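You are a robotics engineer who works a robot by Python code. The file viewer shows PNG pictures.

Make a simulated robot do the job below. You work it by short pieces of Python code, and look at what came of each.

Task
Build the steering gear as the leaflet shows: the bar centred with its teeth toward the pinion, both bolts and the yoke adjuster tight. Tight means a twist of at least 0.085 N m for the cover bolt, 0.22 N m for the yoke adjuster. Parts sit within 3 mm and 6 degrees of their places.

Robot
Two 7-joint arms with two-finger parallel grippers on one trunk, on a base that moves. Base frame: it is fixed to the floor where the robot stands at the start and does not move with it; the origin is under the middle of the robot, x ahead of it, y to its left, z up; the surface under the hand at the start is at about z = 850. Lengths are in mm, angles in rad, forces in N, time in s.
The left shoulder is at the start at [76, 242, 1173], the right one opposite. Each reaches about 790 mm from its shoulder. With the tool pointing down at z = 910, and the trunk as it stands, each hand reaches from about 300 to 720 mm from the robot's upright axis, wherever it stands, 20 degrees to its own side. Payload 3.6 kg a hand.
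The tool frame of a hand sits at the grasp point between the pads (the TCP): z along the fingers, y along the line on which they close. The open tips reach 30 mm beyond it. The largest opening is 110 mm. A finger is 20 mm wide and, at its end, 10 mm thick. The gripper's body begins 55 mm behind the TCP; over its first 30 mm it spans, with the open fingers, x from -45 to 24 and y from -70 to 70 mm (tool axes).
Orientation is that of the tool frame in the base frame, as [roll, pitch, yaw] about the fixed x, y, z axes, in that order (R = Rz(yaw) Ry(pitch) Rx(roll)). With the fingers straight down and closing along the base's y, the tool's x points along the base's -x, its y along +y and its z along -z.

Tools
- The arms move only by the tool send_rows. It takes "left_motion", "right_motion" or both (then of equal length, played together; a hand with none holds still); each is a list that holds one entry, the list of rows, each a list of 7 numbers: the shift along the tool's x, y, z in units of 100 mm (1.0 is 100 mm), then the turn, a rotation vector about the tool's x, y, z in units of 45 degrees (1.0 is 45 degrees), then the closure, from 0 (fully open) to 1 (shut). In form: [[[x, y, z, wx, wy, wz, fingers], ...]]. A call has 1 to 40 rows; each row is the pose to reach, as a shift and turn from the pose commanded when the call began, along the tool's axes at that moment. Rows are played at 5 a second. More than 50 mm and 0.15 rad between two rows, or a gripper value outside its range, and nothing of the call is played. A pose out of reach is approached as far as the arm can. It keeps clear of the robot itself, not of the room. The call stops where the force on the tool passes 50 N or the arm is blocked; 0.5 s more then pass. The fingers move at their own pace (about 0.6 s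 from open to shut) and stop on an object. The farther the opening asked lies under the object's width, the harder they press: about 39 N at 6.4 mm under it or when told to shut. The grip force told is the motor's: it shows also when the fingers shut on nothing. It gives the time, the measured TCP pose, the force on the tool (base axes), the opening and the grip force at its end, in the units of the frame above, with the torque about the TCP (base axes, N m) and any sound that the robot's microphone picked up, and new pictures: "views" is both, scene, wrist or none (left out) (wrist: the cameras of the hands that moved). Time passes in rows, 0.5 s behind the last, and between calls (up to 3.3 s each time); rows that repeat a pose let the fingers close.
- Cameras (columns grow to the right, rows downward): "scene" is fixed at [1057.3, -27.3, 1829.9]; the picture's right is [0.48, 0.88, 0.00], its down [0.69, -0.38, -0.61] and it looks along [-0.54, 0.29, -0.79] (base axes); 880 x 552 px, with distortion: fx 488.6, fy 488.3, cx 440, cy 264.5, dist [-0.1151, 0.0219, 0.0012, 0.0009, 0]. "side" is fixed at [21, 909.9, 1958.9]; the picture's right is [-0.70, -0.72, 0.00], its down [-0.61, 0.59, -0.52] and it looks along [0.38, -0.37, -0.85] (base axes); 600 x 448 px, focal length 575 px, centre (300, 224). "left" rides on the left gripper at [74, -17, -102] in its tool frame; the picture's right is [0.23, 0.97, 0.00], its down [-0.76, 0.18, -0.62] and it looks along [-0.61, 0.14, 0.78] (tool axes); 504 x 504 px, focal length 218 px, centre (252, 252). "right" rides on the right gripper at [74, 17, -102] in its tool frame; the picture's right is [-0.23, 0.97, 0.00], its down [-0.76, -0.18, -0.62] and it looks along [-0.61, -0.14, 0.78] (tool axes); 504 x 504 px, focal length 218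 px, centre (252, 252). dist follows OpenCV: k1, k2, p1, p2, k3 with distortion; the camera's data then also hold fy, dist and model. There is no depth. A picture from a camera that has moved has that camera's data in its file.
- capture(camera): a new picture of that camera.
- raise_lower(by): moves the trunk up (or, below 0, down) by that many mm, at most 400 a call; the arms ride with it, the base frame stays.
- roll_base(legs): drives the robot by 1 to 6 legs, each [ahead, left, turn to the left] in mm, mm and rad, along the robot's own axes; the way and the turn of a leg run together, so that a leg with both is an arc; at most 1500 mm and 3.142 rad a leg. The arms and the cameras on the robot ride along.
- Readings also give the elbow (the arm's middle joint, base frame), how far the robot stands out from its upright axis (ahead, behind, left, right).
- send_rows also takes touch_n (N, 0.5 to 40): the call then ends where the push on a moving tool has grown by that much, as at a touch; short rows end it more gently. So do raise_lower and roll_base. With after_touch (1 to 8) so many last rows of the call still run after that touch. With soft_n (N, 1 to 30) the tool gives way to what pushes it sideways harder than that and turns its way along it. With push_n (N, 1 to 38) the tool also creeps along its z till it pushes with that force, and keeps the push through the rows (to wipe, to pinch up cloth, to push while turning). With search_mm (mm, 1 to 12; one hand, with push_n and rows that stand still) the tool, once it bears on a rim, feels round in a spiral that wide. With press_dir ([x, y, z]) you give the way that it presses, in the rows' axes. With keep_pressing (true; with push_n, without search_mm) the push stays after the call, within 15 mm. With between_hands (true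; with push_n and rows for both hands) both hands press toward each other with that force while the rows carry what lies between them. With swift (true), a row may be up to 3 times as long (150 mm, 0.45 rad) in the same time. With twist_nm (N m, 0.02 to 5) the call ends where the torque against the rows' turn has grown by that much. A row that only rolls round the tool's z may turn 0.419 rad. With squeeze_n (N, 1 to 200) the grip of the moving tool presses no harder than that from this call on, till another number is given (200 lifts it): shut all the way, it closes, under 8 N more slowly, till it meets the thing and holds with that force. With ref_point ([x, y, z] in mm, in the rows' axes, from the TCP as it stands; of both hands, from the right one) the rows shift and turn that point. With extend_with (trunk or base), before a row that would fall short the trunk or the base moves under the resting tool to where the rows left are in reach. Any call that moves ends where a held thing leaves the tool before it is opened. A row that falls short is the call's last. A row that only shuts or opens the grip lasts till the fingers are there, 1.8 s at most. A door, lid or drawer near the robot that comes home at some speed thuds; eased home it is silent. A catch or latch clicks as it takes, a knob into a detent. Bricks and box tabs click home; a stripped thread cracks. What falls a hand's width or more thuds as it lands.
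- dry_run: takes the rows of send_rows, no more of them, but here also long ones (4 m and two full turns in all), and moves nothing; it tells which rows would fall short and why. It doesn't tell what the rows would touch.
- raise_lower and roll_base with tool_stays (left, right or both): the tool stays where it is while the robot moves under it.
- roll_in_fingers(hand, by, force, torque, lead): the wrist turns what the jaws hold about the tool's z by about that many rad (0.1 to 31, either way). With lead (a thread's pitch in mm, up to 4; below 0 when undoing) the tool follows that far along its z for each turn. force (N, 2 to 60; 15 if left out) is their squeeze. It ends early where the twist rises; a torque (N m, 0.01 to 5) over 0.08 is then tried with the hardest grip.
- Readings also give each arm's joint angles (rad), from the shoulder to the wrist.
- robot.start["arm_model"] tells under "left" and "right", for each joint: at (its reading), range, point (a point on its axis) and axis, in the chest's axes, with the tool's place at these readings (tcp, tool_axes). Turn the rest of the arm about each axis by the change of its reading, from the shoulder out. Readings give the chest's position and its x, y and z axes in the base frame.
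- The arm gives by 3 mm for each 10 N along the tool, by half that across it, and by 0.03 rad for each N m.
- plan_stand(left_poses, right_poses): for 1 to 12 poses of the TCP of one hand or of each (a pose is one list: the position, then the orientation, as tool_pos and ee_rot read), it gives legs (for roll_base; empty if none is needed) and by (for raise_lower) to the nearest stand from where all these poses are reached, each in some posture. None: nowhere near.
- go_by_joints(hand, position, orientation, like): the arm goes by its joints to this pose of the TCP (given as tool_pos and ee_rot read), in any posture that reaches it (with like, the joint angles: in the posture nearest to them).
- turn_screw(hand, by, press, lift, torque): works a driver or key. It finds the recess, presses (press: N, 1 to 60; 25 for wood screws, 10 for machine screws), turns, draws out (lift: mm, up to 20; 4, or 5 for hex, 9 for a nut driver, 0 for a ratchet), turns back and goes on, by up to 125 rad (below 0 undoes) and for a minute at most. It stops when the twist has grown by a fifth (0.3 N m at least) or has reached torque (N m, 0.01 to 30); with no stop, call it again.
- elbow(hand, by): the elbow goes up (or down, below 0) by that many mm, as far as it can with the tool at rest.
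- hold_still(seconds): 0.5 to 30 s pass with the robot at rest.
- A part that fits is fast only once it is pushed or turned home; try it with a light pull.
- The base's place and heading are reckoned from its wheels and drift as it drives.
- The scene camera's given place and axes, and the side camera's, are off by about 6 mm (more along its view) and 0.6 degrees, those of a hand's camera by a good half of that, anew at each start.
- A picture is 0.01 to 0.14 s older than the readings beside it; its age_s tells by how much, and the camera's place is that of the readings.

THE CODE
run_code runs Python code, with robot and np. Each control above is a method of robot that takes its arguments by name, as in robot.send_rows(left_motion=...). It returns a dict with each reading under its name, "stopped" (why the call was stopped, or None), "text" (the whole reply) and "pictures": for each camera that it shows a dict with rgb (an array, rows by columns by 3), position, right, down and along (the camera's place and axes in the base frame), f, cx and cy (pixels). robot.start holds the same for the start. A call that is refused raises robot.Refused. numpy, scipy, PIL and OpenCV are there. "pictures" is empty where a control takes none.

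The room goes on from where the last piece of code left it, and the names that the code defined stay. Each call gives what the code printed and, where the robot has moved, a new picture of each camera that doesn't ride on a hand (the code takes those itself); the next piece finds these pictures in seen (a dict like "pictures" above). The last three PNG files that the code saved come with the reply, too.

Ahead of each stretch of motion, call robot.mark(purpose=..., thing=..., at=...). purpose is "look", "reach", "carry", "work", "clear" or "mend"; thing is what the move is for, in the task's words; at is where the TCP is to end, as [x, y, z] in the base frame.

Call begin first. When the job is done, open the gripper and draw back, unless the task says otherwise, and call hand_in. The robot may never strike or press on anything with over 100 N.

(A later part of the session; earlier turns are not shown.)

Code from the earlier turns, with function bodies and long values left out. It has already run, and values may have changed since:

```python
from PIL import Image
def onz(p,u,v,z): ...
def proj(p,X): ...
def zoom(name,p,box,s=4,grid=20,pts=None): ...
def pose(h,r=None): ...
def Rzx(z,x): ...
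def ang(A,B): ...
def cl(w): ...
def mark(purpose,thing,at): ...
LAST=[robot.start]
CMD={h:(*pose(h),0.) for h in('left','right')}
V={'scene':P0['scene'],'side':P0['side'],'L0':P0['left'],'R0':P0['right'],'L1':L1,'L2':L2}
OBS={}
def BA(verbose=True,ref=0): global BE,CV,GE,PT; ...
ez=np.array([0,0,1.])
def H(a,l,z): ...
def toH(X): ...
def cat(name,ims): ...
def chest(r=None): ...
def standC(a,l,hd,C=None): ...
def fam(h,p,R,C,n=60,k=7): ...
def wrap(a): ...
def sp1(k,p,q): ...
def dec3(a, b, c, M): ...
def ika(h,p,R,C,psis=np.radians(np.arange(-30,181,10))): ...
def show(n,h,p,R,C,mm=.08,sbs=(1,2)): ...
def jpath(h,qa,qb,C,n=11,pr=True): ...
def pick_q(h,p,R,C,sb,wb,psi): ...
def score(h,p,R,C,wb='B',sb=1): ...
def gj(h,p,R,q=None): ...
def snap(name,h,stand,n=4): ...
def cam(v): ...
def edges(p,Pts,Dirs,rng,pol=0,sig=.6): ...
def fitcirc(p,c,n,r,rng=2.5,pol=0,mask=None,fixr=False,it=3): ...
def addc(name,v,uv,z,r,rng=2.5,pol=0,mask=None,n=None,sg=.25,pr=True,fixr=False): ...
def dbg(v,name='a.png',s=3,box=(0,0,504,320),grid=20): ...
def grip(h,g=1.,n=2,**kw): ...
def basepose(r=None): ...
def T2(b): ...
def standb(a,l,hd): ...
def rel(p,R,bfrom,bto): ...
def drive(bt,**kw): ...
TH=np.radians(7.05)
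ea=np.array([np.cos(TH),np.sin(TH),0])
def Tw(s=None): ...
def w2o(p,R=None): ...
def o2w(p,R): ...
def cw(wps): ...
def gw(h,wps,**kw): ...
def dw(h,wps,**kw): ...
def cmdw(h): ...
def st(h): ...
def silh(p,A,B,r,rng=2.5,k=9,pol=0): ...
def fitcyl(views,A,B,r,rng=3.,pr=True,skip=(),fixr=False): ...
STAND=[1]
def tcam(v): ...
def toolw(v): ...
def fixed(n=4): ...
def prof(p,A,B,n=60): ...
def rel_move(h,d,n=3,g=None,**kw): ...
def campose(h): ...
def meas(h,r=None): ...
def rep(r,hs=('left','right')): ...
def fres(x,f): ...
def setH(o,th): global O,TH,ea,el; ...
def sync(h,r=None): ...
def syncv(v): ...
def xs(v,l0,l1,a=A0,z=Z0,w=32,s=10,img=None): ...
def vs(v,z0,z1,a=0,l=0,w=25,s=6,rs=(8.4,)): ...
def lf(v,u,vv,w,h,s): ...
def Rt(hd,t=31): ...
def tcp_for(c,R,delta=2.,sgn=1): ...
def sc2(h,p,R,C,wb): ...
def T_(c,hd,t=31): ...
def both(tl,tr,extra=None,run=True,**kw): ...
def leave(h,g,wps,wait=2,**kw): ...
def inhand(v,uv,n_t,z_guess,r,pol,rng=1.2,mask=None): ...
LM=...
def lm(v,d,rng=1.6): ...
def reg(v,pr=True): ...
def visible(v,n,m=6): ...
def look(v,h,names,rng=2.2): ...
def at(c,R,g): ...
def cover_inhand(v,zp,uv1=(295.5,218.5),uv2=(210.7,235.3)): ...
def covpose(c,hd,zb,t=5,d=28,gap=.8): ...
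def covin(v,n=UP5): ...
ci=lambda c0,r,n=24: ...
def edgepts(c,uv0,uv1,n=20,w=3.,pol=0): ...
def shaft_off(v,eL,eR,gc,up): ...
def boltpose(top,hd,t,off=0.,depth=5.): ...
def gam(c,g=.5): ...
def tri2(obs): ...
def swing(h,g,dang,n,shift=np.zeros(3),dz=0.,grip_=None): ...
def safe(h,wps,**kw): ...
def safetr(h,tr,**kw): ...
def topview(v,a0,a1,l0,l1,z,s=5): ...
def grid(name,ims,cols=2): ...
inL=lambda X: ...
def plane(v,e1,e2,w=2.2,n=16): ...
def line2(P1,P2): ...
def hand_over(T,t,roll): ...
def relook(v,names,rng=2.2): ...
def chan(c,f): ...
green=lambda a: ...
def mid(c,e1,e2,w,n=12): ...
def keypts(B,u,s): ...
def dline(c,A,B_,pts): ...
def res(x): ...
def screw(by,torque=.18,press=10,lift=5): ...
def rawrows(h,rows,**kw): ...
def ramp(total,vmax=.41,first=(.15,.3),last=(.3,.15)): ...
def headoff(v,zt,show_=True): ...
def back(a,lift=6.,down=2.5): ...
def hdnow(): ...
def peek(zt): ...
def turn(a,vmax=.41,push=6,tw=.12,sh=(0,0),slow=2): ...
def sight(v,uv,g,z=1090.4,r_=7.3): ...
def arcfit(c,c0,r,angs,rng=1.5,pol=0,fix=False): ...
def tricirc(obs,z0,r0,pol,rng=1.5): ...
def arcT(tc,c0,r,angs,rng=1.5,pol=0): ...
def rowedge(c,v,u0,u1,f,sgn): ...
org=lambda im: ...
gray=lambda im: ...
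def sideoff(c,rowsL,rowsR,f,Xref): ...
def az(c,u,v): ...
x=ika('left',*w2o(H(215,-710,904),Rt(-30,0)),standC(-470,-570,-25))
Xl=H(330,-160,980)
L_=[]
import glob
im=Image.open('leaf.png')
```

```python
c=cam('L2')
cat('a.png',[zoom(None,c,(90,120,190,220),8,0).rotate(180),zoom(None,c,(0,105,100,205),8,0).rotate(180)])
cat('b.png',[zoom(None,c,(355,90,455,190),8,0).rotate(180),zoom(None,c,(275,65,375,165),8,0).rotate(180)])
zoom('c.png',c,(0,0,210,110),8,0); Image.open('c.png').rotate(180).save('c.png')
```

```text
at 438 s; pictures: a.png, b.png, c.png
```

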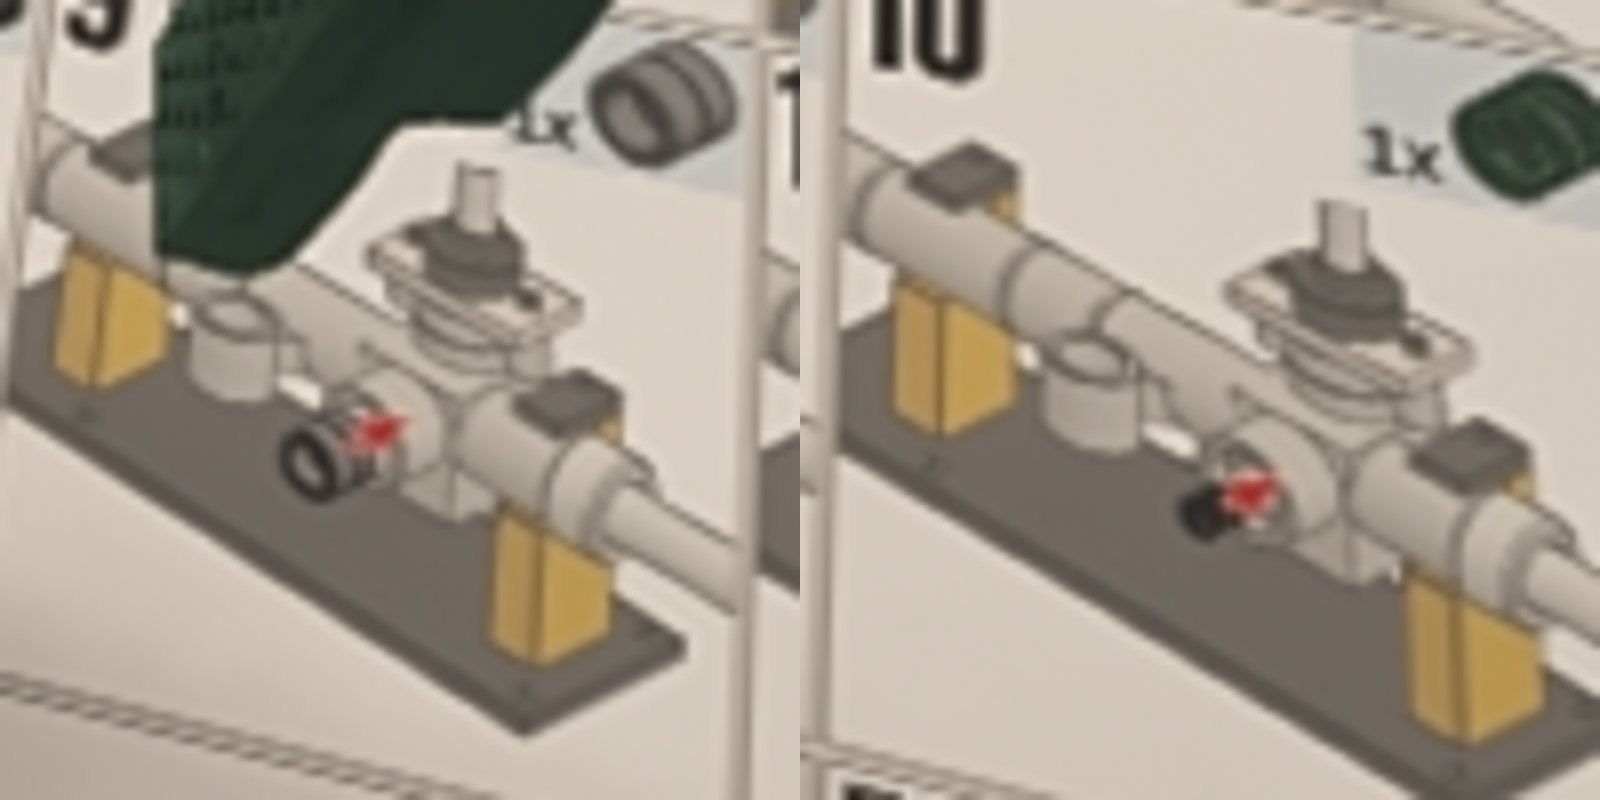

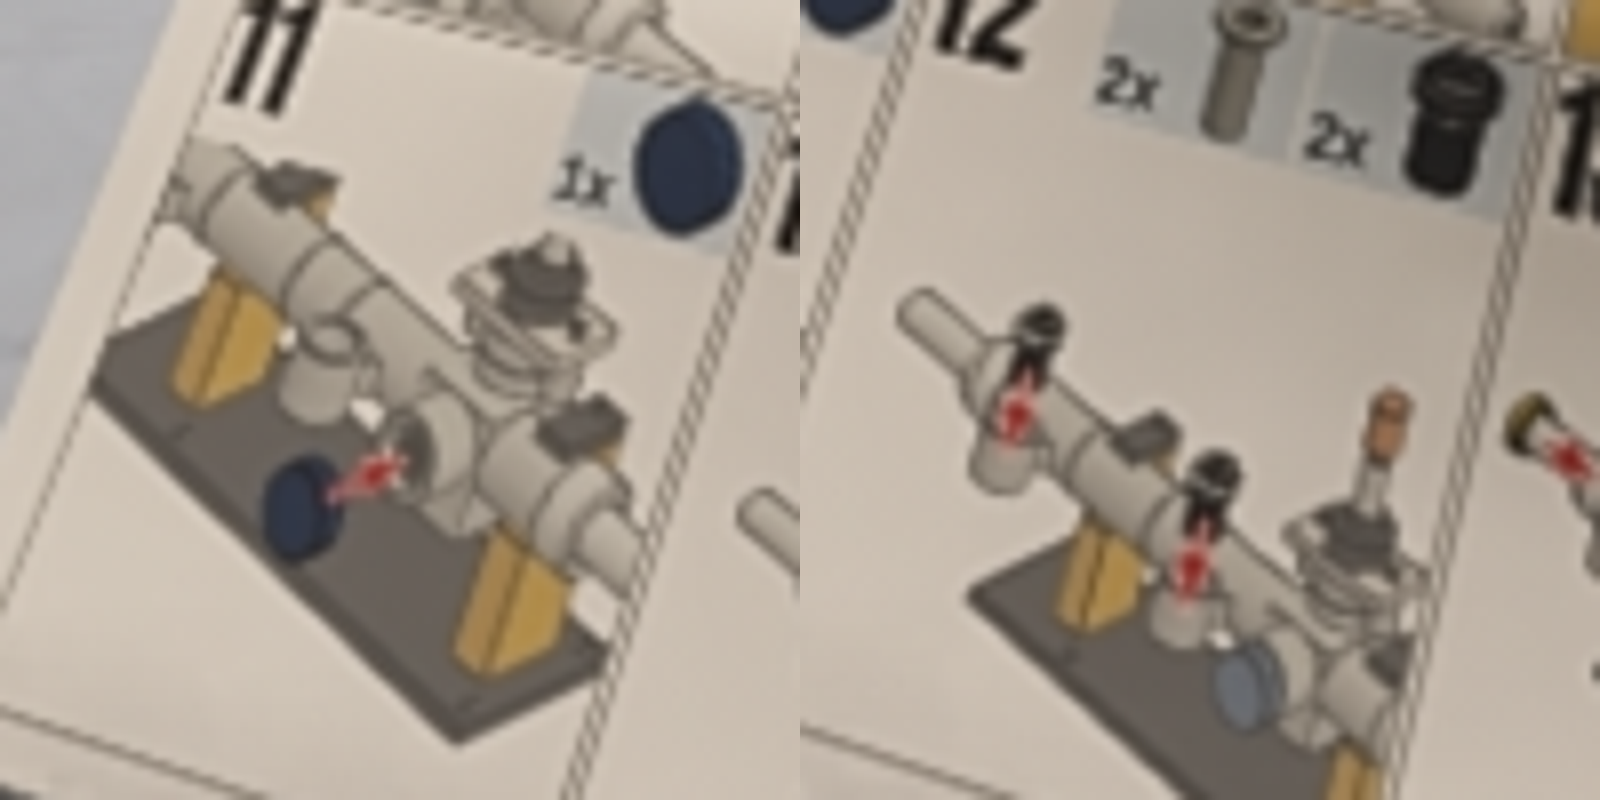

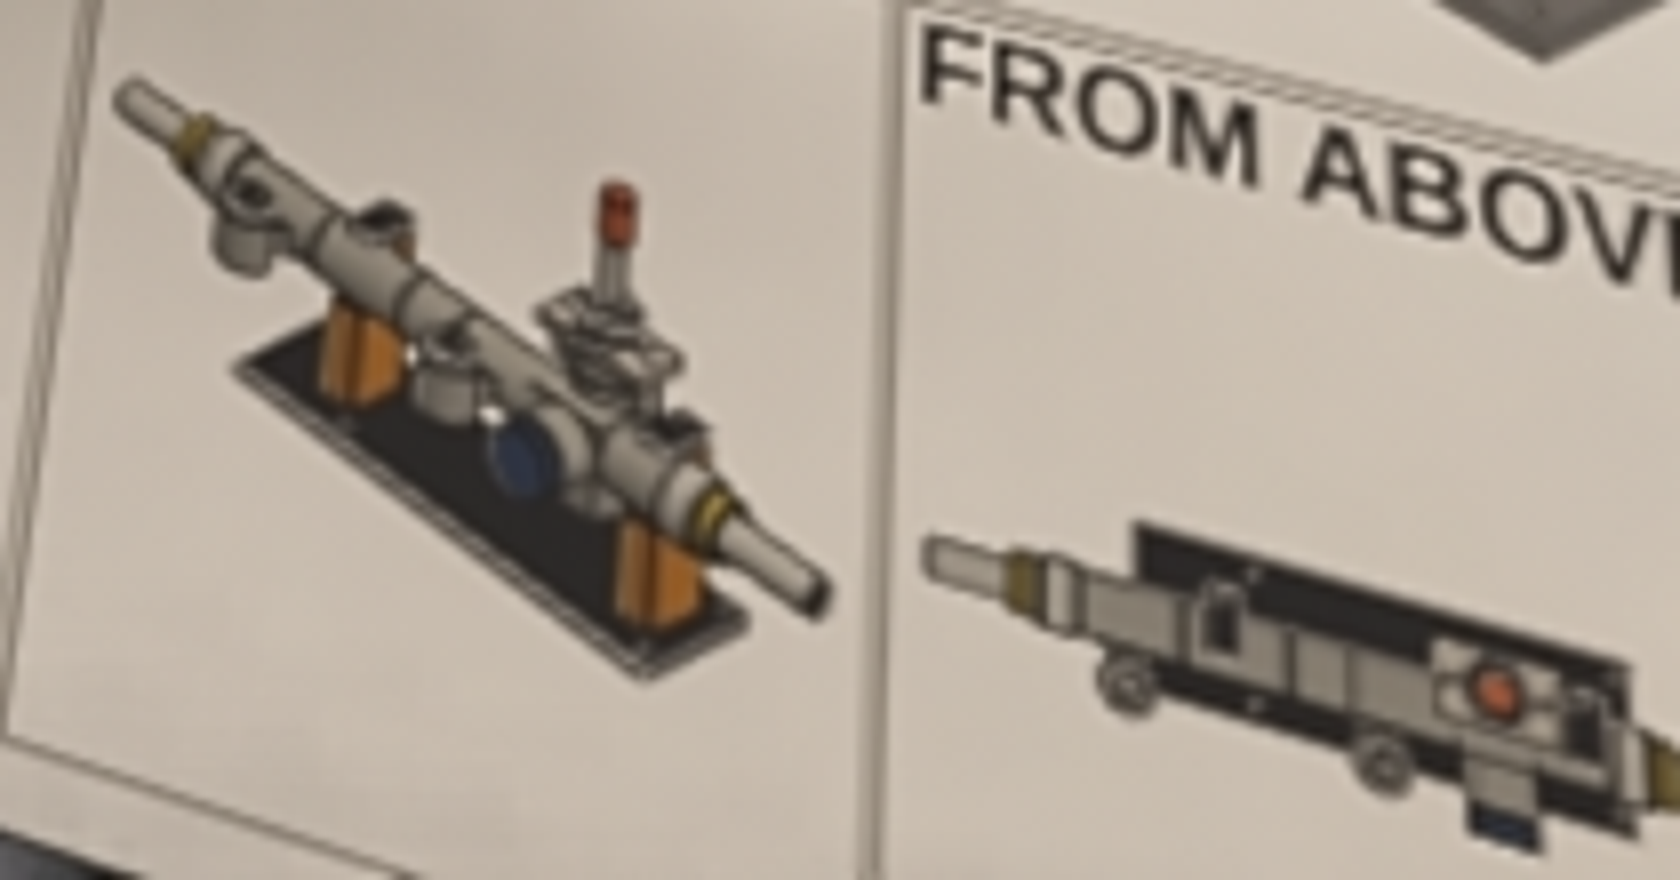

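```python
def best(h,p,R,C,sb=1,wb=None,lo=20,hi=110):
    x=[x for x in ika(h,*w2o(p,R),C,np.radians(np.arange(lo,hi+1,10))) if x[1]==sb and (wb is None or x[2]==wb)]
    if not x: return None
    return max(x,key=lambda x:x[4])
RB=Rzx(ea,ez)
print(best('left',H(-101,0,942),RB,standC(-470,-540,-25)))
for a in (-460,):
  for hd in (-10,-20,-30):
    for l in (-520,-560,-600,-640):
        C=standC(a,l,hd); out=[]
        for nm,p,R in [('yoke',H(215,-710,904),Rt(-30,0)),('spr',H(72,-615,894),Rt(-20,0)),('blue',H(109,-247,892),Rt(10,0)),('bore',H(-90,0,942),RB),('bore2',H(-160,0,942),RB)]:
            b=best('left',p,R,C,wb='B'); out.append(nm+(' --' if b is None else ' %.2f/q4 %.2f'%(b[4],b[3][3])))
        print(a,l,hd,out)
```

```text
(20, 1, 'A', array([-0.16,  0.08,  1.79,  1.74,  2.24, -1.54,  2.34]), np.float64(0.4842191836227379), array([ 71.45, 241.99, 881.75]))
-460 -520 -10 ['yoke --', 'spr 0.53/q4 1.27', 'blue 0.77/q4 1.61', 'bore 0.58/q4 1.94', 'bore2 0.49/q4 1.95']
-460 -560 -10 ['yoke --', 'spr 0.64/q4 1.41', 'blue 0.79/q4 1.58', 'bore 0.66/q4 1.79', 'bore2 0.55/q4 1.81']
-460 -600 -10 ['yoke --', 'spr 0.75/q4 1.53', 'blue 0.81/q4 1.53', 'bore 0.74/q4 1.63', 'bore2 0.64/q4 1.65']
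-460 -640 -10 ['yoke --', 'spr 0.74/q4 1.62', 'blue 0.82/q4 1.46', 'bore 0.82/q4 1.45', 'bore2 0.76/q4 1.46']
-460 -520 -20 ['yoke --', 'spr 0.75/q4 1.52', 'blue 0.75/q4 1.77', 'bore 0.49/q4 1.87', 'bore2 0.38/q4 1.86']
-460 -560 -20 ['yoke --', 'spr 0.74/q4 1.64', 'blue 0.77/q4 1.72', 'bore 0.57/q4 1.71', 'bore2 0.49/q4 1.70']
-460 -600 -20 ['yoke 0.39/q4 0.42', 'spr 0.74/q4 1.74', 'blue 0.79/q4 1.66', 'bore 0.66/q4 1.54', 'bore2 0.61/q4 1.53']
-460 -640 -20 ['yoke 0.63/q4 0.75', 'spr 0.69/q4 1.83', 'blue 0.80/q4 1.58', 'bore 0.79/q4 1.34', 'bore2 0.72/q4 1.32']
-460 -520 -30 ['yoke 0.33/q4 0.37', 'spr 0.74/q4 1.73', 'blue 0.57/q4 1.87', 'bore 0.43/q4 1.76', 'bore2 0.39/q4 1.72']
-460 -560 -30 ['yoke 0.70/q4 0.77', 'spr 0.67/q4 1.84', 'blue 0.39/q4 1.82', 'bore 0.54/q4 1.59', 'bore2 0.48/q4 1.55']
-460 -600 -30 ['yoke 0.80/q4 0.98', 'spr 0.58/q4 1.93', 'blue 0.40/q4 1.74', 'bore 0.63/q4 1.40', 'bore2 0.57/q4 1.35']
-460 -640 -30 ['yoke 0.80/q4 1.13', 'spr 0.51/q4 2.00', 'blue 0.41/q4 1.65', 'bore 0.71/q4 1.16', 'bore2 0.58/q4 1.12']
at 438 s; pictures: none, as the robot has not moved
```

```python
mark('clear','orange cap',H(-24,-347,1100))
p,R=cmdw('right')[:2]
tr=leave('right',cl(42),[(p+32*ez,R,cl(42)),(H(-5,-70,1150),Rt(48,0),cl(42)),(H(-24,-347,1100),Rt(25,0),cl(42))],v=42,blend=25)
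r=safetr('right',tr)
cL=look('L99','left',['y1','y2','blue','tB','sB'])
cat('a.png',[zoom(None,cL,(80,50,240,210),5,20),zoom(None,cL,(150,170,310,330),5,20)])
```

```text
t 441.2 stopped: None
  right [ 417.3  206.6 1099.9] F [-0.4, -0.5, 0.0] mean None T [0.01, 0.02, -0.01] w 41.7 gf 0.1 q [1.97, 1.082, -1.428, 2.203, 2.677, -2.232, -1.262]
   H cmd [ -24. -347. 1100.] meas [ -23.36 -345.54 1099.9 ] F(a,l,z) [-0.46 -0.45  0.  ] T [ 0.01  0.02 -0.01]
L99 reg [-0.14  0.14 -0.14  0.    0.02 -0.03] {'y1': 0.2, 'y2': 0.2, 'blue': 0.4, 'tB': 0.2, 'sB': 0.3} tool [-143.7    54.89 1077.58]
at 441 s; pictures: scene, side, a.png
```

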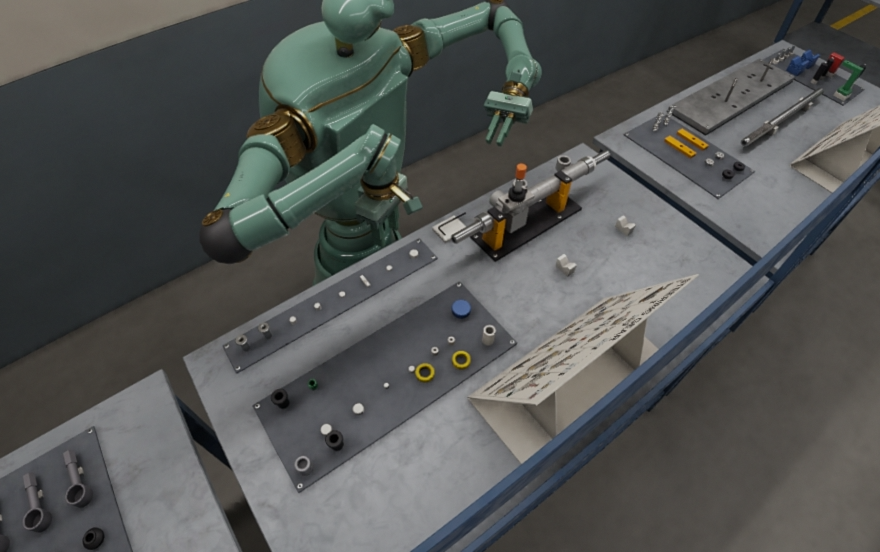

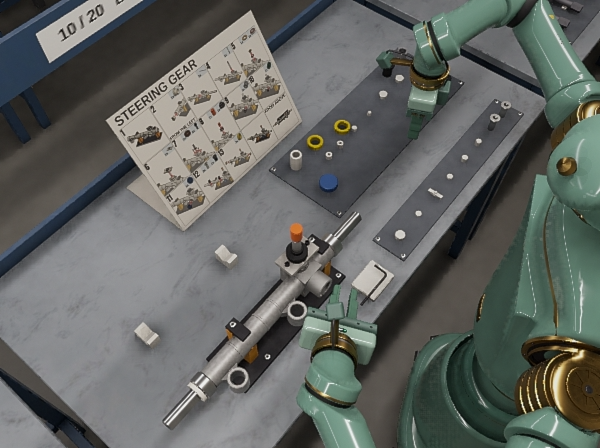

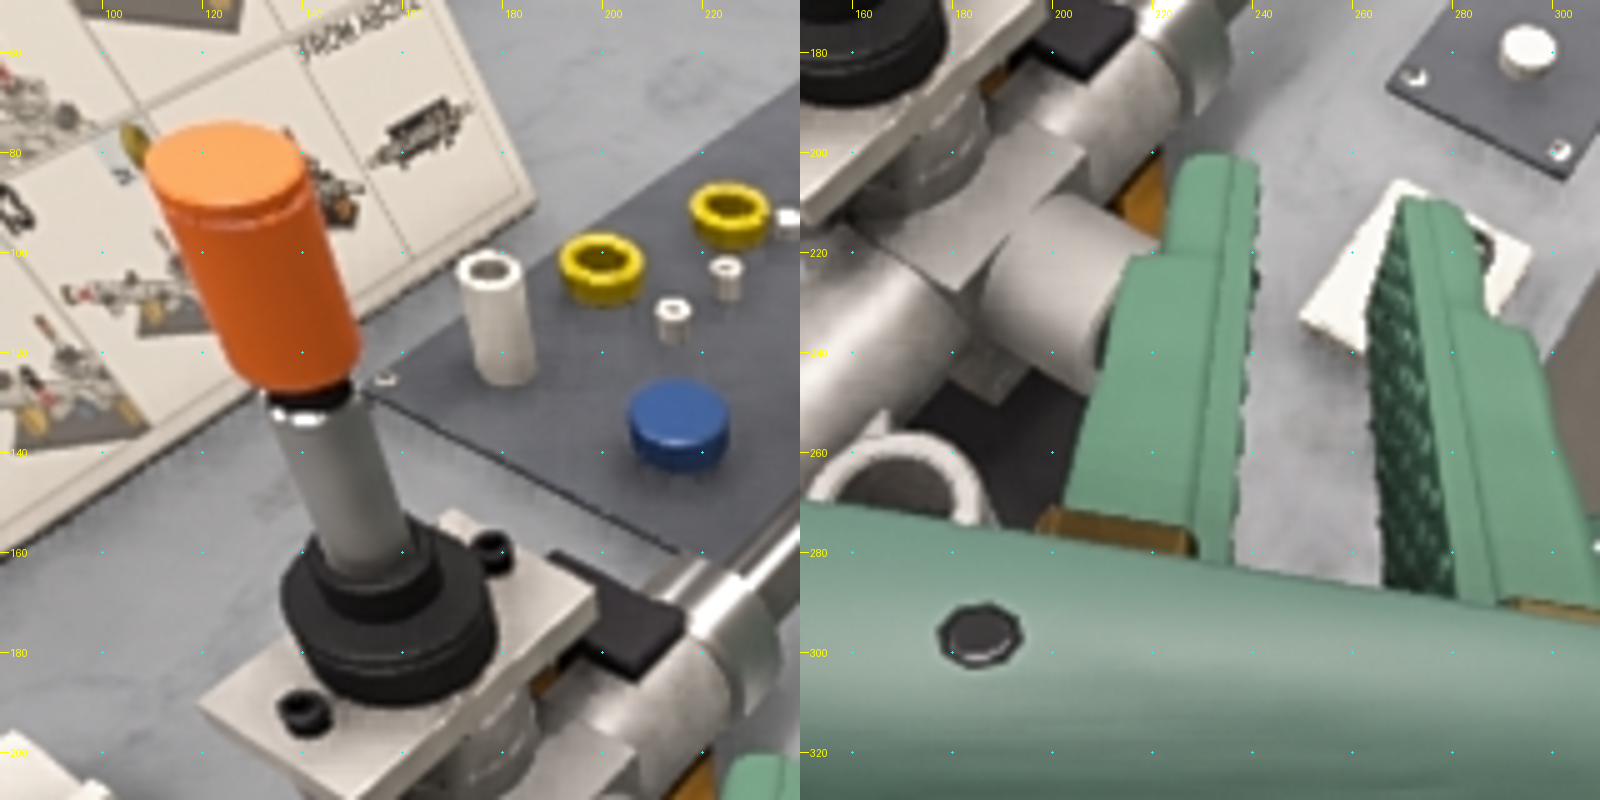

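```python
def leg(b,bt):
    t,Rb=T2(b); d=(Rb.T@(np.r_[bt[:2],0]-t))[:2]; th=wrap(bt[2]-b[2])
    if abs(th)>1e-4: s,c=np.sin(th)/th,(1-np.cos(th))/th; d=np.linalg.solve([[s,-c],[c,s]],d)
    return [float(d[0]),float(d[1]),float(th)]
def drive2(bts,**kw):
    b=basepose(); legs=[]; bb=b
    for bt in bts: legs.append(leg(bb,bt)); bb=bt
    r=robot.roll_base(legs=legs,**kw); LAST[0]=r; b1=basepose(r)
    for h in CMD:
        p,R=rel(CMD[h][0],CMD[h][1],b,b1); pp,RR=pose(h,r); print(h,'cmd-meas',p-pp,'%.4f'%ang(R,RR))
        CMD[h]=(p,R,CMD[h][2])
        if np.linalg.norm(p-pp)>4: sync(h,r)
    rep(r); print('base',b1,'H',toH(np.r_[b1[:2],0]),np.degrees(b1[2]-TH)); return r
print(BE, toH(np.r_[basepose()[:2],0]))
b=basepose(); print(toH(o2w(np.r_[b[:2],0],np.eye(3))[0]))
mark('reach','yoke',H(215,-710,904))
r=drive2([standb(-472,-431,-1),standb(-460,-630,-22)])
STAND[0]=4; BE[4]=BE[3].copy()
cL=snap('L100','left',4); cR=snap('R100','right',4)
cat('a.png',[zoom(None,cam('L100'),(0,0,504,300),1.8,0),zoom(None,cam('R100'),(0,0,504,300),1.8,0)])
```

```text
{1: array([ 5.2 , -4.27,  0.56]), 2: array([ 2.76, -2.3 ,  0.79]), 3: array([ 2.73, -3.42,  0.86])} [-474.68 -229.73    0.  ]
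[-470.95 -238.74    0.  ]
left cmd-meas [1.51 1.81 0.7 ] 0.0077
right cmd-meas [0.27 0.71 0.7 ] 0.0074
t 444.6 stopped: None
  left [ 461.1  -93.1 1079.3] F [-0.1, -0.5, -0.2] mean None T [0.02, -0.03, 0.01] w 17.8 gf 0.0 q [1.92, 1.328, -1.845, 2.227, -0.826, 0.709, -1.395]
  right [ 321.  -487.  1099.3] F [0.2, 0.4, 0.2] mean None T [0.04, 0.0, -0.02] w 41.7 gf 0.1 q [1.972, 1.08, -1.429, 2.203, 2.679, -2.234, -1.258]
base [  25.2  -134.4    -0.28] H [-459.22 -634.28    0.  ] -23.107409822689213
at 445 s; pictures: scene, side, a.png
```

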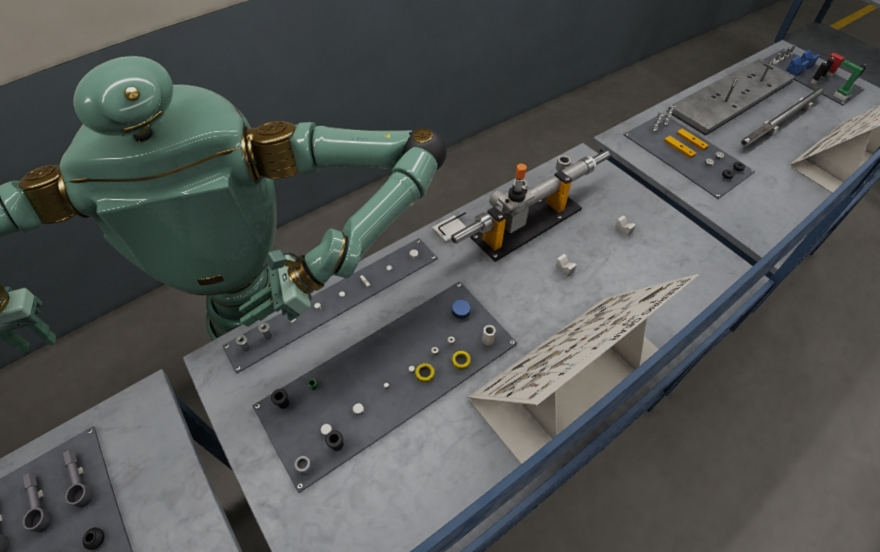

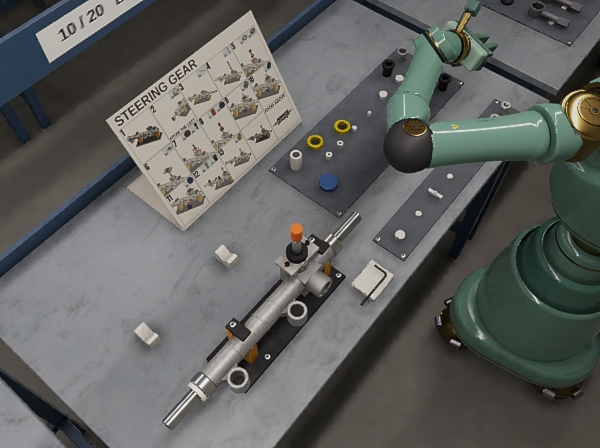

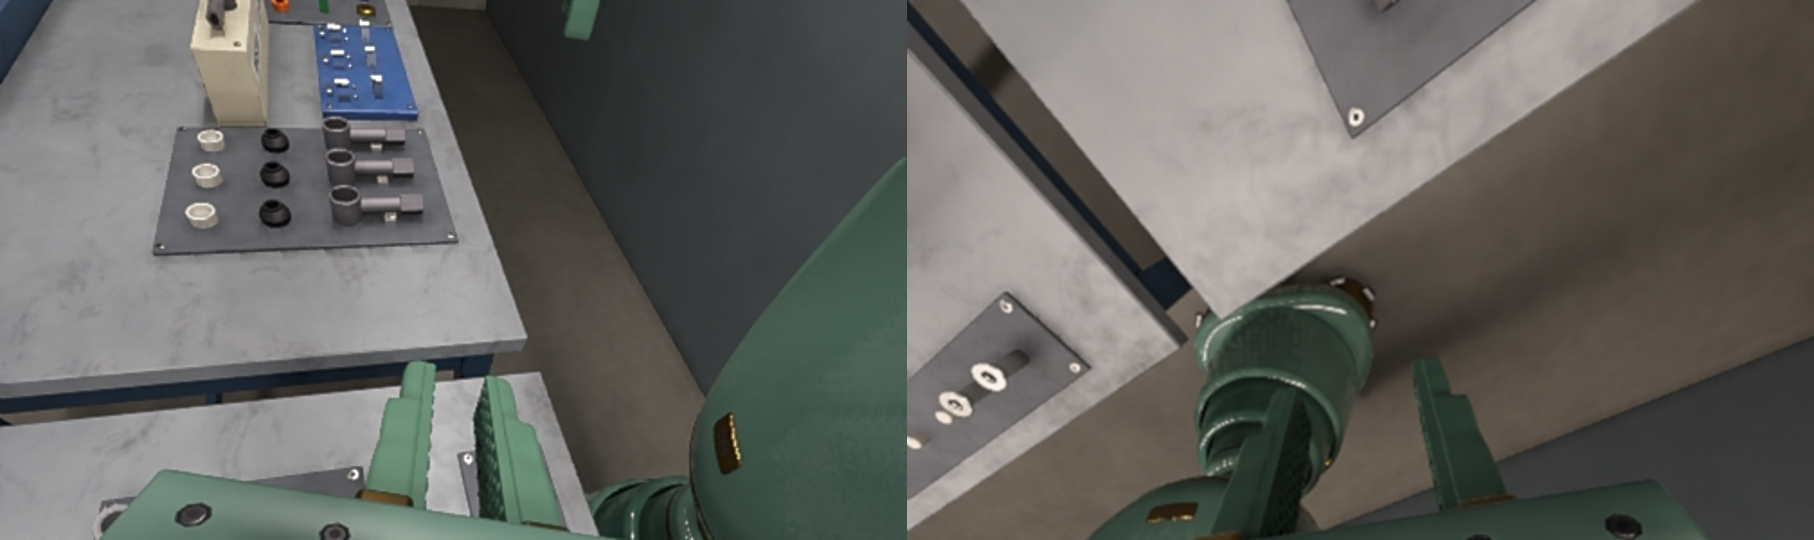

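```python
C=chest()
for hd in (-40,-25,-10,0):
    b=best('left',H(215,-710,904),Rt(hd,0),C,wb='B'); print(hd,b[0],b[3],round(b[4],2))
b=best('left',H(-101,0,942),RB,C,wb='B'); print(b[0],b[3],round(b[4],2),toH(b[5]))
RY=Rt(-15,0)
r=safe('left',[(H(200,-700,975),RY,cl(46))],v=42,w=.14)
cL=snap('L101','left',4)
names=[n for n in LM if visible('L101',n)]; print(names)
zoom('a.png',cam('L101'),(0,0,504,300),3,20,pts=[proj(cam('L101'),PT[n]) for n in names])
```

```text
-40 100 [ 1.66  0.31 -1.77  0.85 -1.96  1.63 -0.26] 0.71
-25 100 [ 1.66  0.31 -1.77  0.85 -1.96  1.63  0.  ] 0.71
-10 100 [ 1.66  0.31 -1.77  0.85 -1.96  1.63  0.26] 0.71
0 100 [ 1.66  0.31 -1.77  0.85 -1.96  1.63  0.44] 0.71
20 [-0.24  0.34  1.81  1.34 -1.78  1.63 -1.87] 0.74 [-347.84 -276.38  915.85]
t 448.5 stopped: None
  left [ 676.9 -122.1  972.8] F [-0.4, 0.0, -0.4] mean None T [-0.06, -0.02, 0.03] w 45.7 gf 0.0 q [2.019, 0.319, -2.243, 1.072, -1.447, 1.464, 0.265]
   H cmd [ 200. -700.  975.] meas [ 199.9  -699.93  972.8 ] F(a,l,z) [-0.4   0.05 -0.4 ] T [-0.06 -0.01  0.03]
['pg1', 'pg2', 'pg3', 'pg4']
at 448 s; pictures: scene, side, a.png
```

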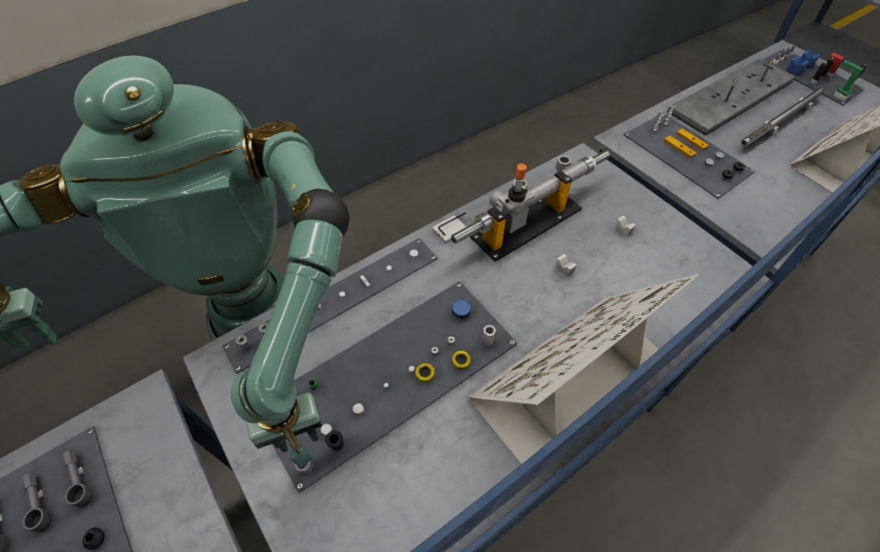

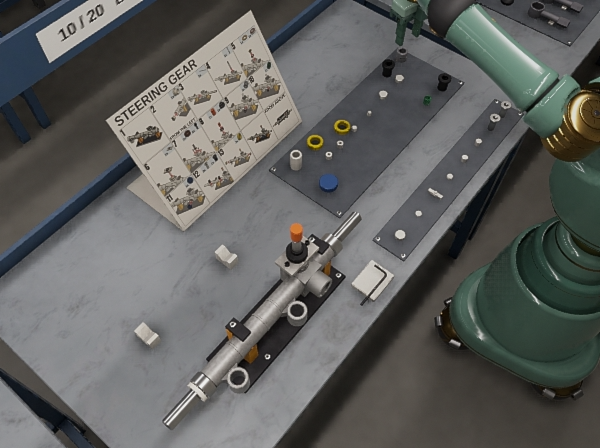

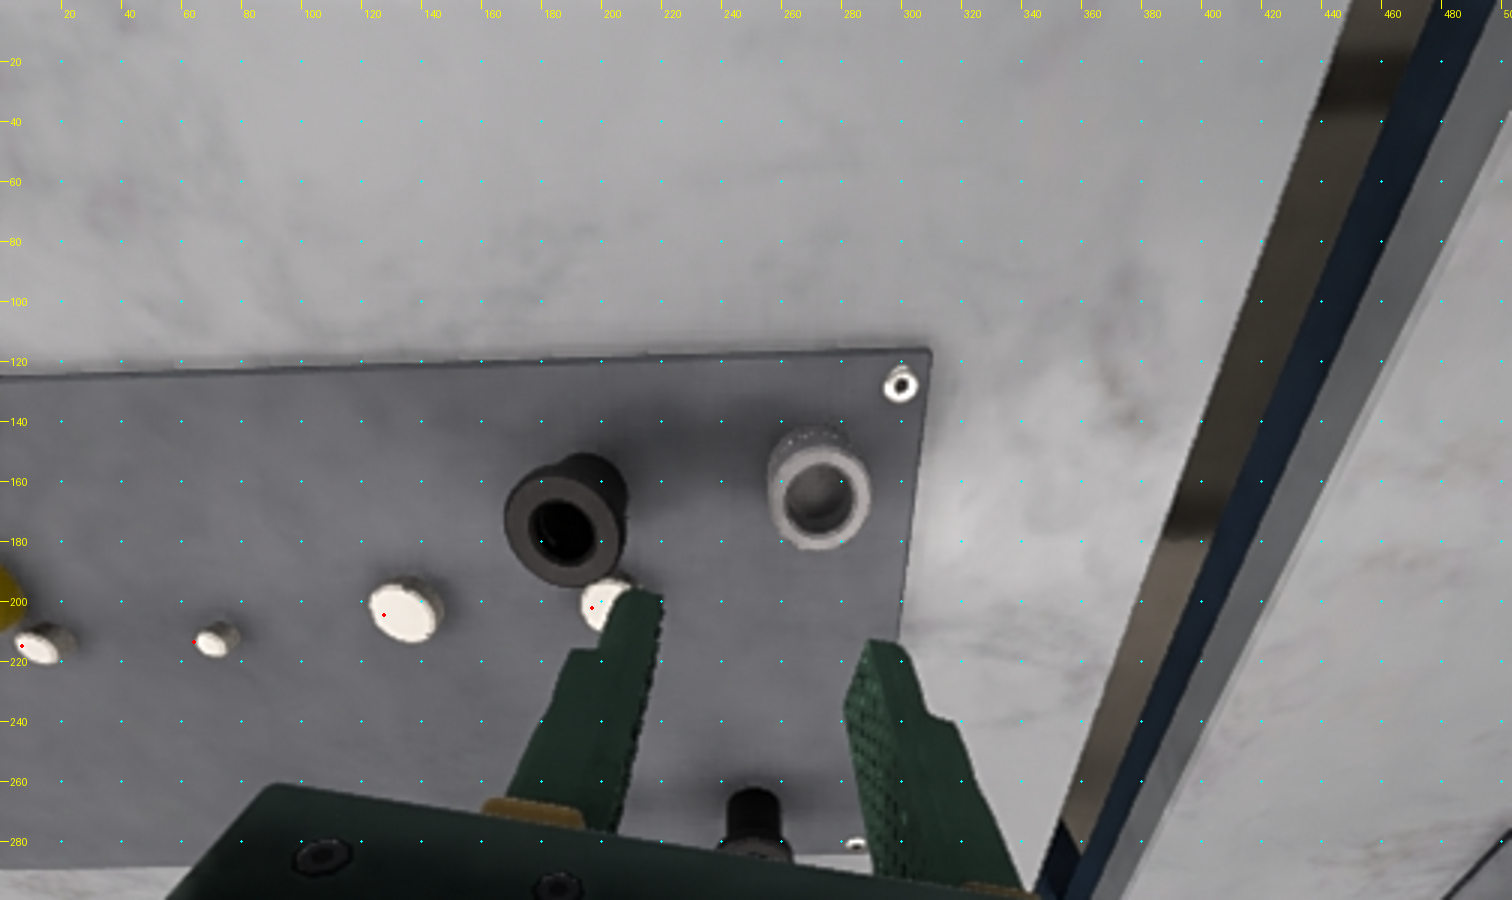

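```python
for n in LM: print(n,toH(PT[n]).round(1),LM[n],end=' | ')
print()
print([n for n in PT if n not in LM])
for v in ('L101','R100','L100'):
    c=cam(v); print(v,{n:proj(c,PT[n]).round(1).tolist() for n in PT if (PT[n]-c['position'])@c['along']>0 and 0<proj(c,PT[n])[0]<504 and 0<proj(c,PT[n])[1]<300})
```

```text
fA [-50.9 -74.8 860.1] (5, -1) | fB [ 29.2 154.7 860. ] (5, -1) | fC [-50.4 154.7 860.1] (5, -1) | fD [ 28.7 -74.9 860. ] (5, -1) | clR [  7.9 -55.  973.9] (5, -1) | clL [  7.9 174.7 974.1] (5, -1) | hR [ -0.2 -30.  990.8] (3.3, 1) | hL [  0.   30.1 990.8] (3.3, 1) | ear1 [-60.6  75.  958.9] (18.6, -1) | ear2 [-60.6 238.4 958.9] (18.6, -1) | sA [  44.3 -203.6  855.8] (4.4, -1) | sB [ 241.6 -203.7  855.7] (4.4, -1) | sC [  42.9 -735.8  855.6] (4.4, -1) | tA [ -63.1 -203.3  855.7] (4.4, -1) | tB [-129.9 -203.3  855.8] (4.4, -1) | tC [ -64.1 -735.2  855.7] (4.4, -1) | tD [-131.  -735.5  855.7] (4.4, -1) | p1 [ -97.  -239.1  864. ] (11, -1) | p2 [ -97.  -314.2  859.8] (7, -1) | p3 [ -97.4 -449.3  859.4] (7, -1) | p4 [ -97.6 -514.4  867.1] (7, -1) | p5 [ -97.6 -579.1  867.3] (7, -1) | pg1 [ 165.4 -489.1  862.5] (5.05, -1) | pg2 [ 165.8 -424.1  862.3] (6.6, -1) | pg3 [ 174.5 -564.7  864.4] (10.9, -1) | pg4 [ 174.4 -638.9  864.2] (10.9, -1) | orange [  93.3 -301.3  883.5] (11, -1) | blue [ 109.  -247.5  872.8] (20, -1) | y1 [ 211.3 -326.1  867.7] (20, -1) | y2 [ 189.2 -406.8  867.7] (20, -1) | 
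['b1', 'b2', 'barR', 'bb1', 'bb2', 'bear', 'bush', 'cv1', 'cv2', 'cvb', 'dust', 'pb', 'pin', 'seal', 'sl1', 'sl2', 'spring', 'washer', 'yoke']
L101 {'bb1': [246.1, 287.0], 'bb2': [179.4, 175.8], 'bear': [164.0, 243.4], 'bush': [6.4, 277.7], 'cv1': [121.0, 261.6], 'cv2': [70.4, 237.4], 'cvb': [94.0, 253.3], 'dust': [218.1, 229.4], 'pg1': [64.1, 213.4], 'pg2': [6.7, 214.9], 'pg3': [127.6, 204.4], 'pg4': [196.9, 202.2], 'sC': [281.5, 280.8], 'seal': [133.0, 180.3], 'spring': [193.4, 274.6], 'yoke': [265.6, 163.9]}
R100 {'p5': [16.8, 231.7], 'sl1': [41.3, 208.0], 'sl2': [23.1, 223.4], 'tC': [50.5, 169.3], 'tD': [89.7, 203.2]}
L100 {'bb1': [175.0, 293.1], 'sC': [196.0, 267.1], 'sl1': [289.6, 265.2], 'tC': [259.9, 257.9], 'tD': [296.6, 252.3], 'yoke': [62.1, 296.4]}
at 448 s; pictures: none, as the robot has not moved
```

```python
lm('L101',{'pg1':(70,213.5),'pg2':(12,215.5),'pg3':(134,203.5),'sC':(285,280.5)})
lm('R100',{'tC':(55,170),'tD':(93.5,204.5),'p5':(20,231)})
lm('L100',{'sC':(197.5,263.5),'tC':(260,255)})
BA(verbose=False); print(BE)
for v in ('L101','R100','L100'):
    c=cam(v); print(v,{k[0]:(proj(c,PT[k[0]])-np.array(OBS[k][:2])).round(1).tolist() for k in OBS if k[1]==v})
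cat('a.png',[zoom(None,cam('L101'),(230,115,320,205),9,10),zoom(None,cam('L101'),(150,130,240,220),9,10)])
```

```text
{1: array([ 5.77, -4.06,  0.55]), 2: array([ 2.87, -1.85,  0.79]), 3: array([ 3.82, -3.09,  0.92]), 4: array([0.23, 1.55, 1.19])}
L101 {'pg1': [-0.3, -0.1], 'pg2': [0.1, 0.0], 'pg3': [0.0, 0.1], 'sC': [0.1, 0.0]}
R100 {'tC': [0.0, -0.0], 'tD': [0.1, -0.1], 'p5': [-0.1, 0.0]}
L100 {'sC': [0.1, 0.1], 'tC': [0.1, -0.0]}
at 448 s; pictures: a.png
```

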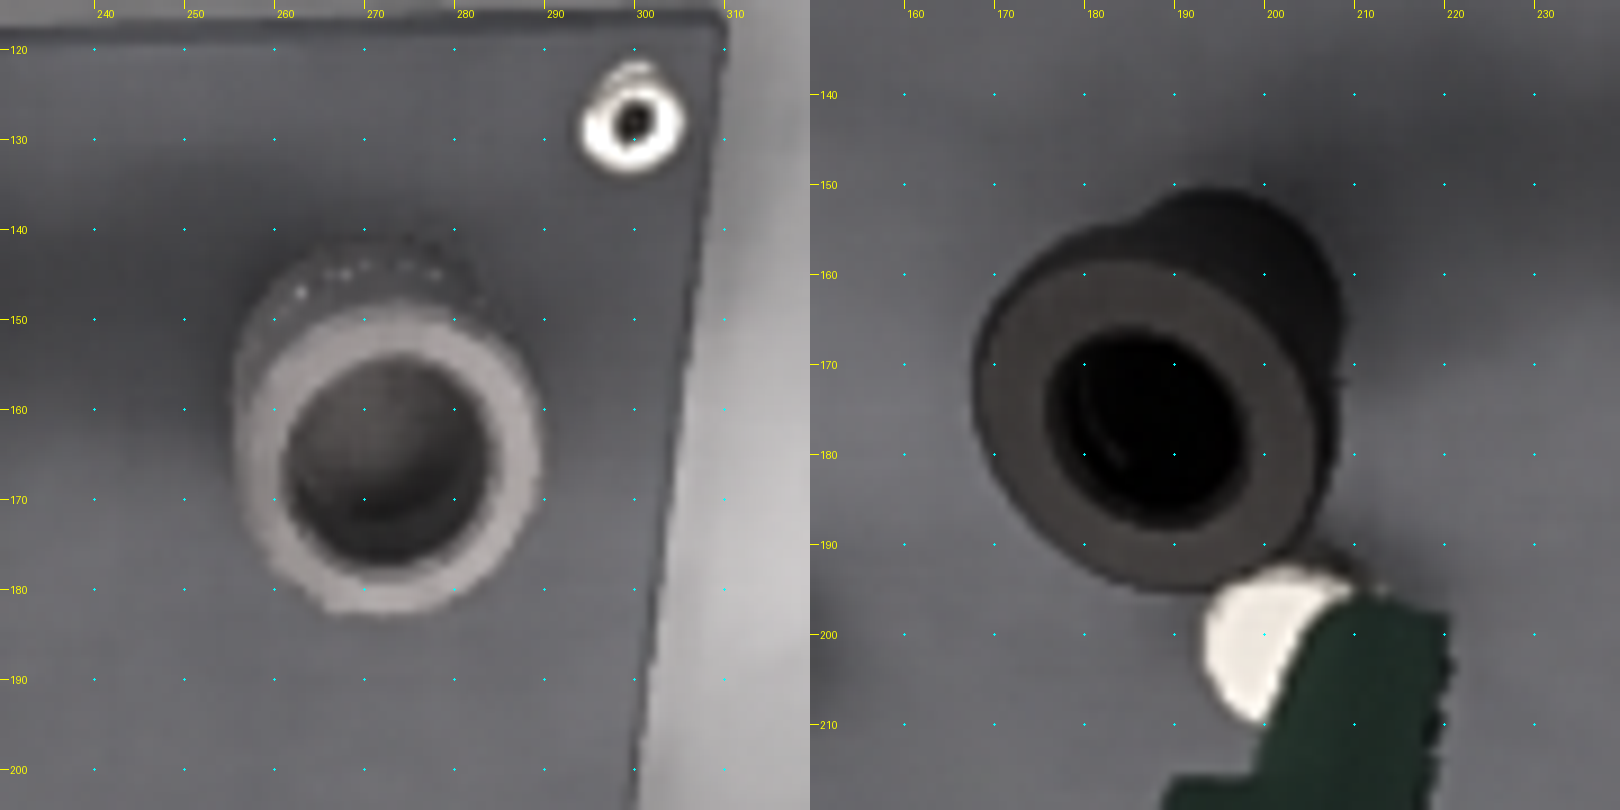

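```python
def viewsof(X,maxd=450,n=8):
    L_=[]
    for v in V:
        try: c=cam(v)
        except Exception: continue
        if c['rgb'].shape[0]!=504: continue
        d=X-c['position']
        if d@c['along']<=0: continue
        uv=proj(c,X)
        if 5<uv[0]<499 and 5<uv[1]<265 and np.linalg.norm(d)<maxd: L_.append((round(np.linalg.norm(d)),v,uv.round(1)))
    return sorted(L_,key=lambda x:x[0])[:n]
Y=H(215,-710,882); L_=viewsof(Y,600); print(L_)
ims=[]
for d,v,uv in L_[:6]:
    u,w=int(uv[0]),int(uv[1]); hw=int(35*218/d*1.3)+3; ims.append(zoom(None,cam(v),(u-hw,w-hw,u+hw,w+hw),300/(2*hw),0,pts=[uv]))
cat('a.png',ims)
c=cam('L101')
for z in (878,881,884):
    p1,rr,s=fitcirc(c,onz(c,273,165.5,z),ez,14.5,1.5,-1); p2,r2,s=fitcirc(c,onz(c,273,165.5,z),ez,9.8,1.5,1); print(z,toH(p1),rr,toH(p2),r2)
print(toH(onz(c,299.8,128.3,855.7)))
```

```text
[(123, 'R85', array([265. ,  58.3])), (157, 'R84', array([262.9,  57.4])), (169, 'R86', array([257.6,  63.5])), (175, 'R74', array([439.1,  47.5])), (176, 'R73', array([446.4,  42.3])), (191, 'R9', array([494.9,  27.7])), (196, 'R72', array([410.3,  85.6])), (197, 'R75', array([408.1,  80.9]))]
878 [ 214.1  -710.23  878.  ] 15.111102980273662 [ 214.17 -710.16  878.  ] 10.314514087799406
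881 [ 215.03 -709.97  881.  ] 14.88562731550911 [ 215.1 -709.9  881. ] 10.16070464312962
884 [ 215.96 -709.71  884.  ] 14.660197081115038 [ 216.03 -709.64  884.  ] 10.007731068608477
[ 239.92 -735.62  855.7 ]
at 448 s; pictures: a.png
```

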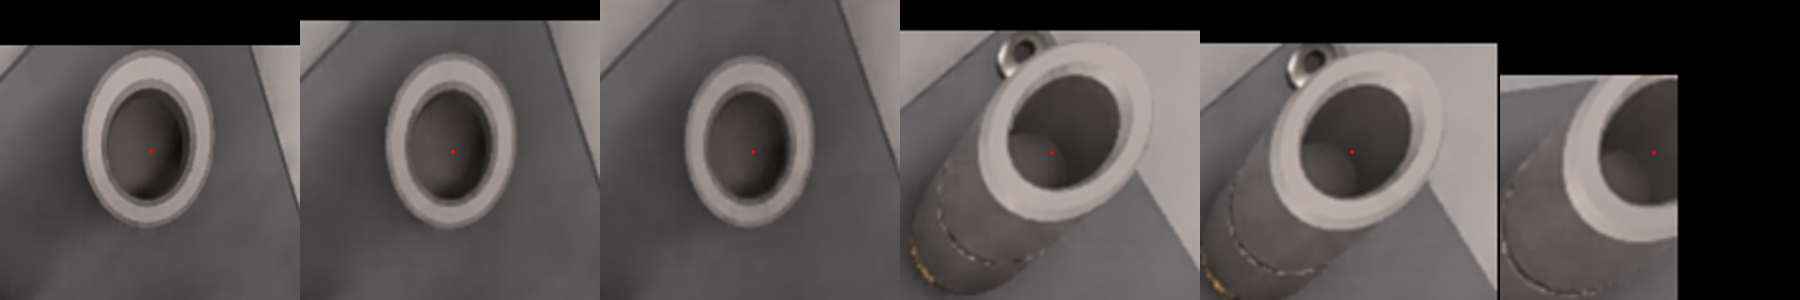

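```python
obs=[('L101',(273,165.5))]+[(v,tuple(proj(cam(v),H(216,-710,886)))) for v in ('R85','R74','R72')]
Yk=tricirc(obs,885,9.8,1)
cs=[]
for v in ('R74','R72','L101'):
    c=cam(v); uv=proj(c,Yk-ez*12); u,w=int(uv[0]),int(uv[1]); hw=55 if v!='L101' else 32
    pts=np.vstack([proj(c,ci(Yk,14.6,ez)[::4]),proj(c,ci(Yk,8.8,ez)[::4]-0),proj(c,ci(Yk-ez*(Yk[2]-854.4),14.6,ez)[::4]),proj(c,ci(Yk-ez*14,8.8,ez)[::4])])
    cs.append(zoom(None,c,(u-hw,w-hw,u+hw,w+hw),600/(2*hw),0,pts=pts))
cat('a.png',cs)
```

```text
[ 215.8  -709.31  885.42] [np.float64(9.94), np.float64(10.04), np.float64(9.49), np.float64(9.5)] [[-0.3, 0.8], [0.4, -1.7], [-2.0, 1.7], [0.7, -1.0]]
Traceback (most recent call last):
  File "code198", line 6, in <module>
    pts=np.vstack([proj(c,ci(Yk,14.6,ez)[::4]),proj(c,ci(Yk,8.8,ez)[::4]-0),proj(c,ci(Yk-ez*(Yk[2]-854.4),14.6,ez)[::4]),proj(c,ci(Yk-ez*14,8.8,ez)[::4])])
                          ~~^^^^^^^^^^^^
  File "code90", line 2, in <lambda>
    ci=lambda c0,r,n=24:np.array([c0+r*(np.cos(t)*ea+np.sin(t)*el) for t in np.linspace(0,2*np.pi,n,endpoint=False)])
                                                                            ~~~~~~~~~~~^^^^^^^^^^^^^^^^^^^^^^^^^^^^
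TypeError: only integer scalar arrays can be converted to a scalar index
at 448 s; pictures: none, as the robot has not moved
```

```python
cs=[]
for v in ('R74','R72','L101'):
    c=cam(v); uv=proj(c,Yk-ez*12); u,w=int(uv[0]),int(uv[1]); hw=55 if v!='L101' else 32
    pts=np.vstack([proj(c,ci(Yk,14.6)),proj(c,ci(Yk,8.8)),proj(c,ci(Yk-ez*(Yk[2]-854.4),14.6)),proj(c,ci(Yk-ez*14,8.8))])
    cs.append(zoom(None,c,(u-hw,w-hw,u+hw,w+hw),600/(2*hw),0,pts=pts))
cat('a.png',cs)
L_=viewsof(H(72,-615,870),600); print(L_)
ims=[]
for d,v,uv in L_[:6]:
    u,w=int(uv[0]),int(uv[1]); hw=int(22*218/d*1.3)+3; ims.append(zoom(None,cam(v),(u-hw,w-hw,u+hw,w+hw),300/(2*hw),0,pts=[uv]))
cat('b.png',ims)
```

```text
[(179, 'R15', array([433. , 108.1])), (179, 'R16', array([433.8, 107.6])), (220, 'R14', array([383.4, 139.1])), (355, 'R17', array([438.8,  88.5])), (379, 'R3', array([297.5, 230.6])), (498, 'R0', array([223.6, 249.8]))]
at 448 s; pictures: a.png, b.png
```

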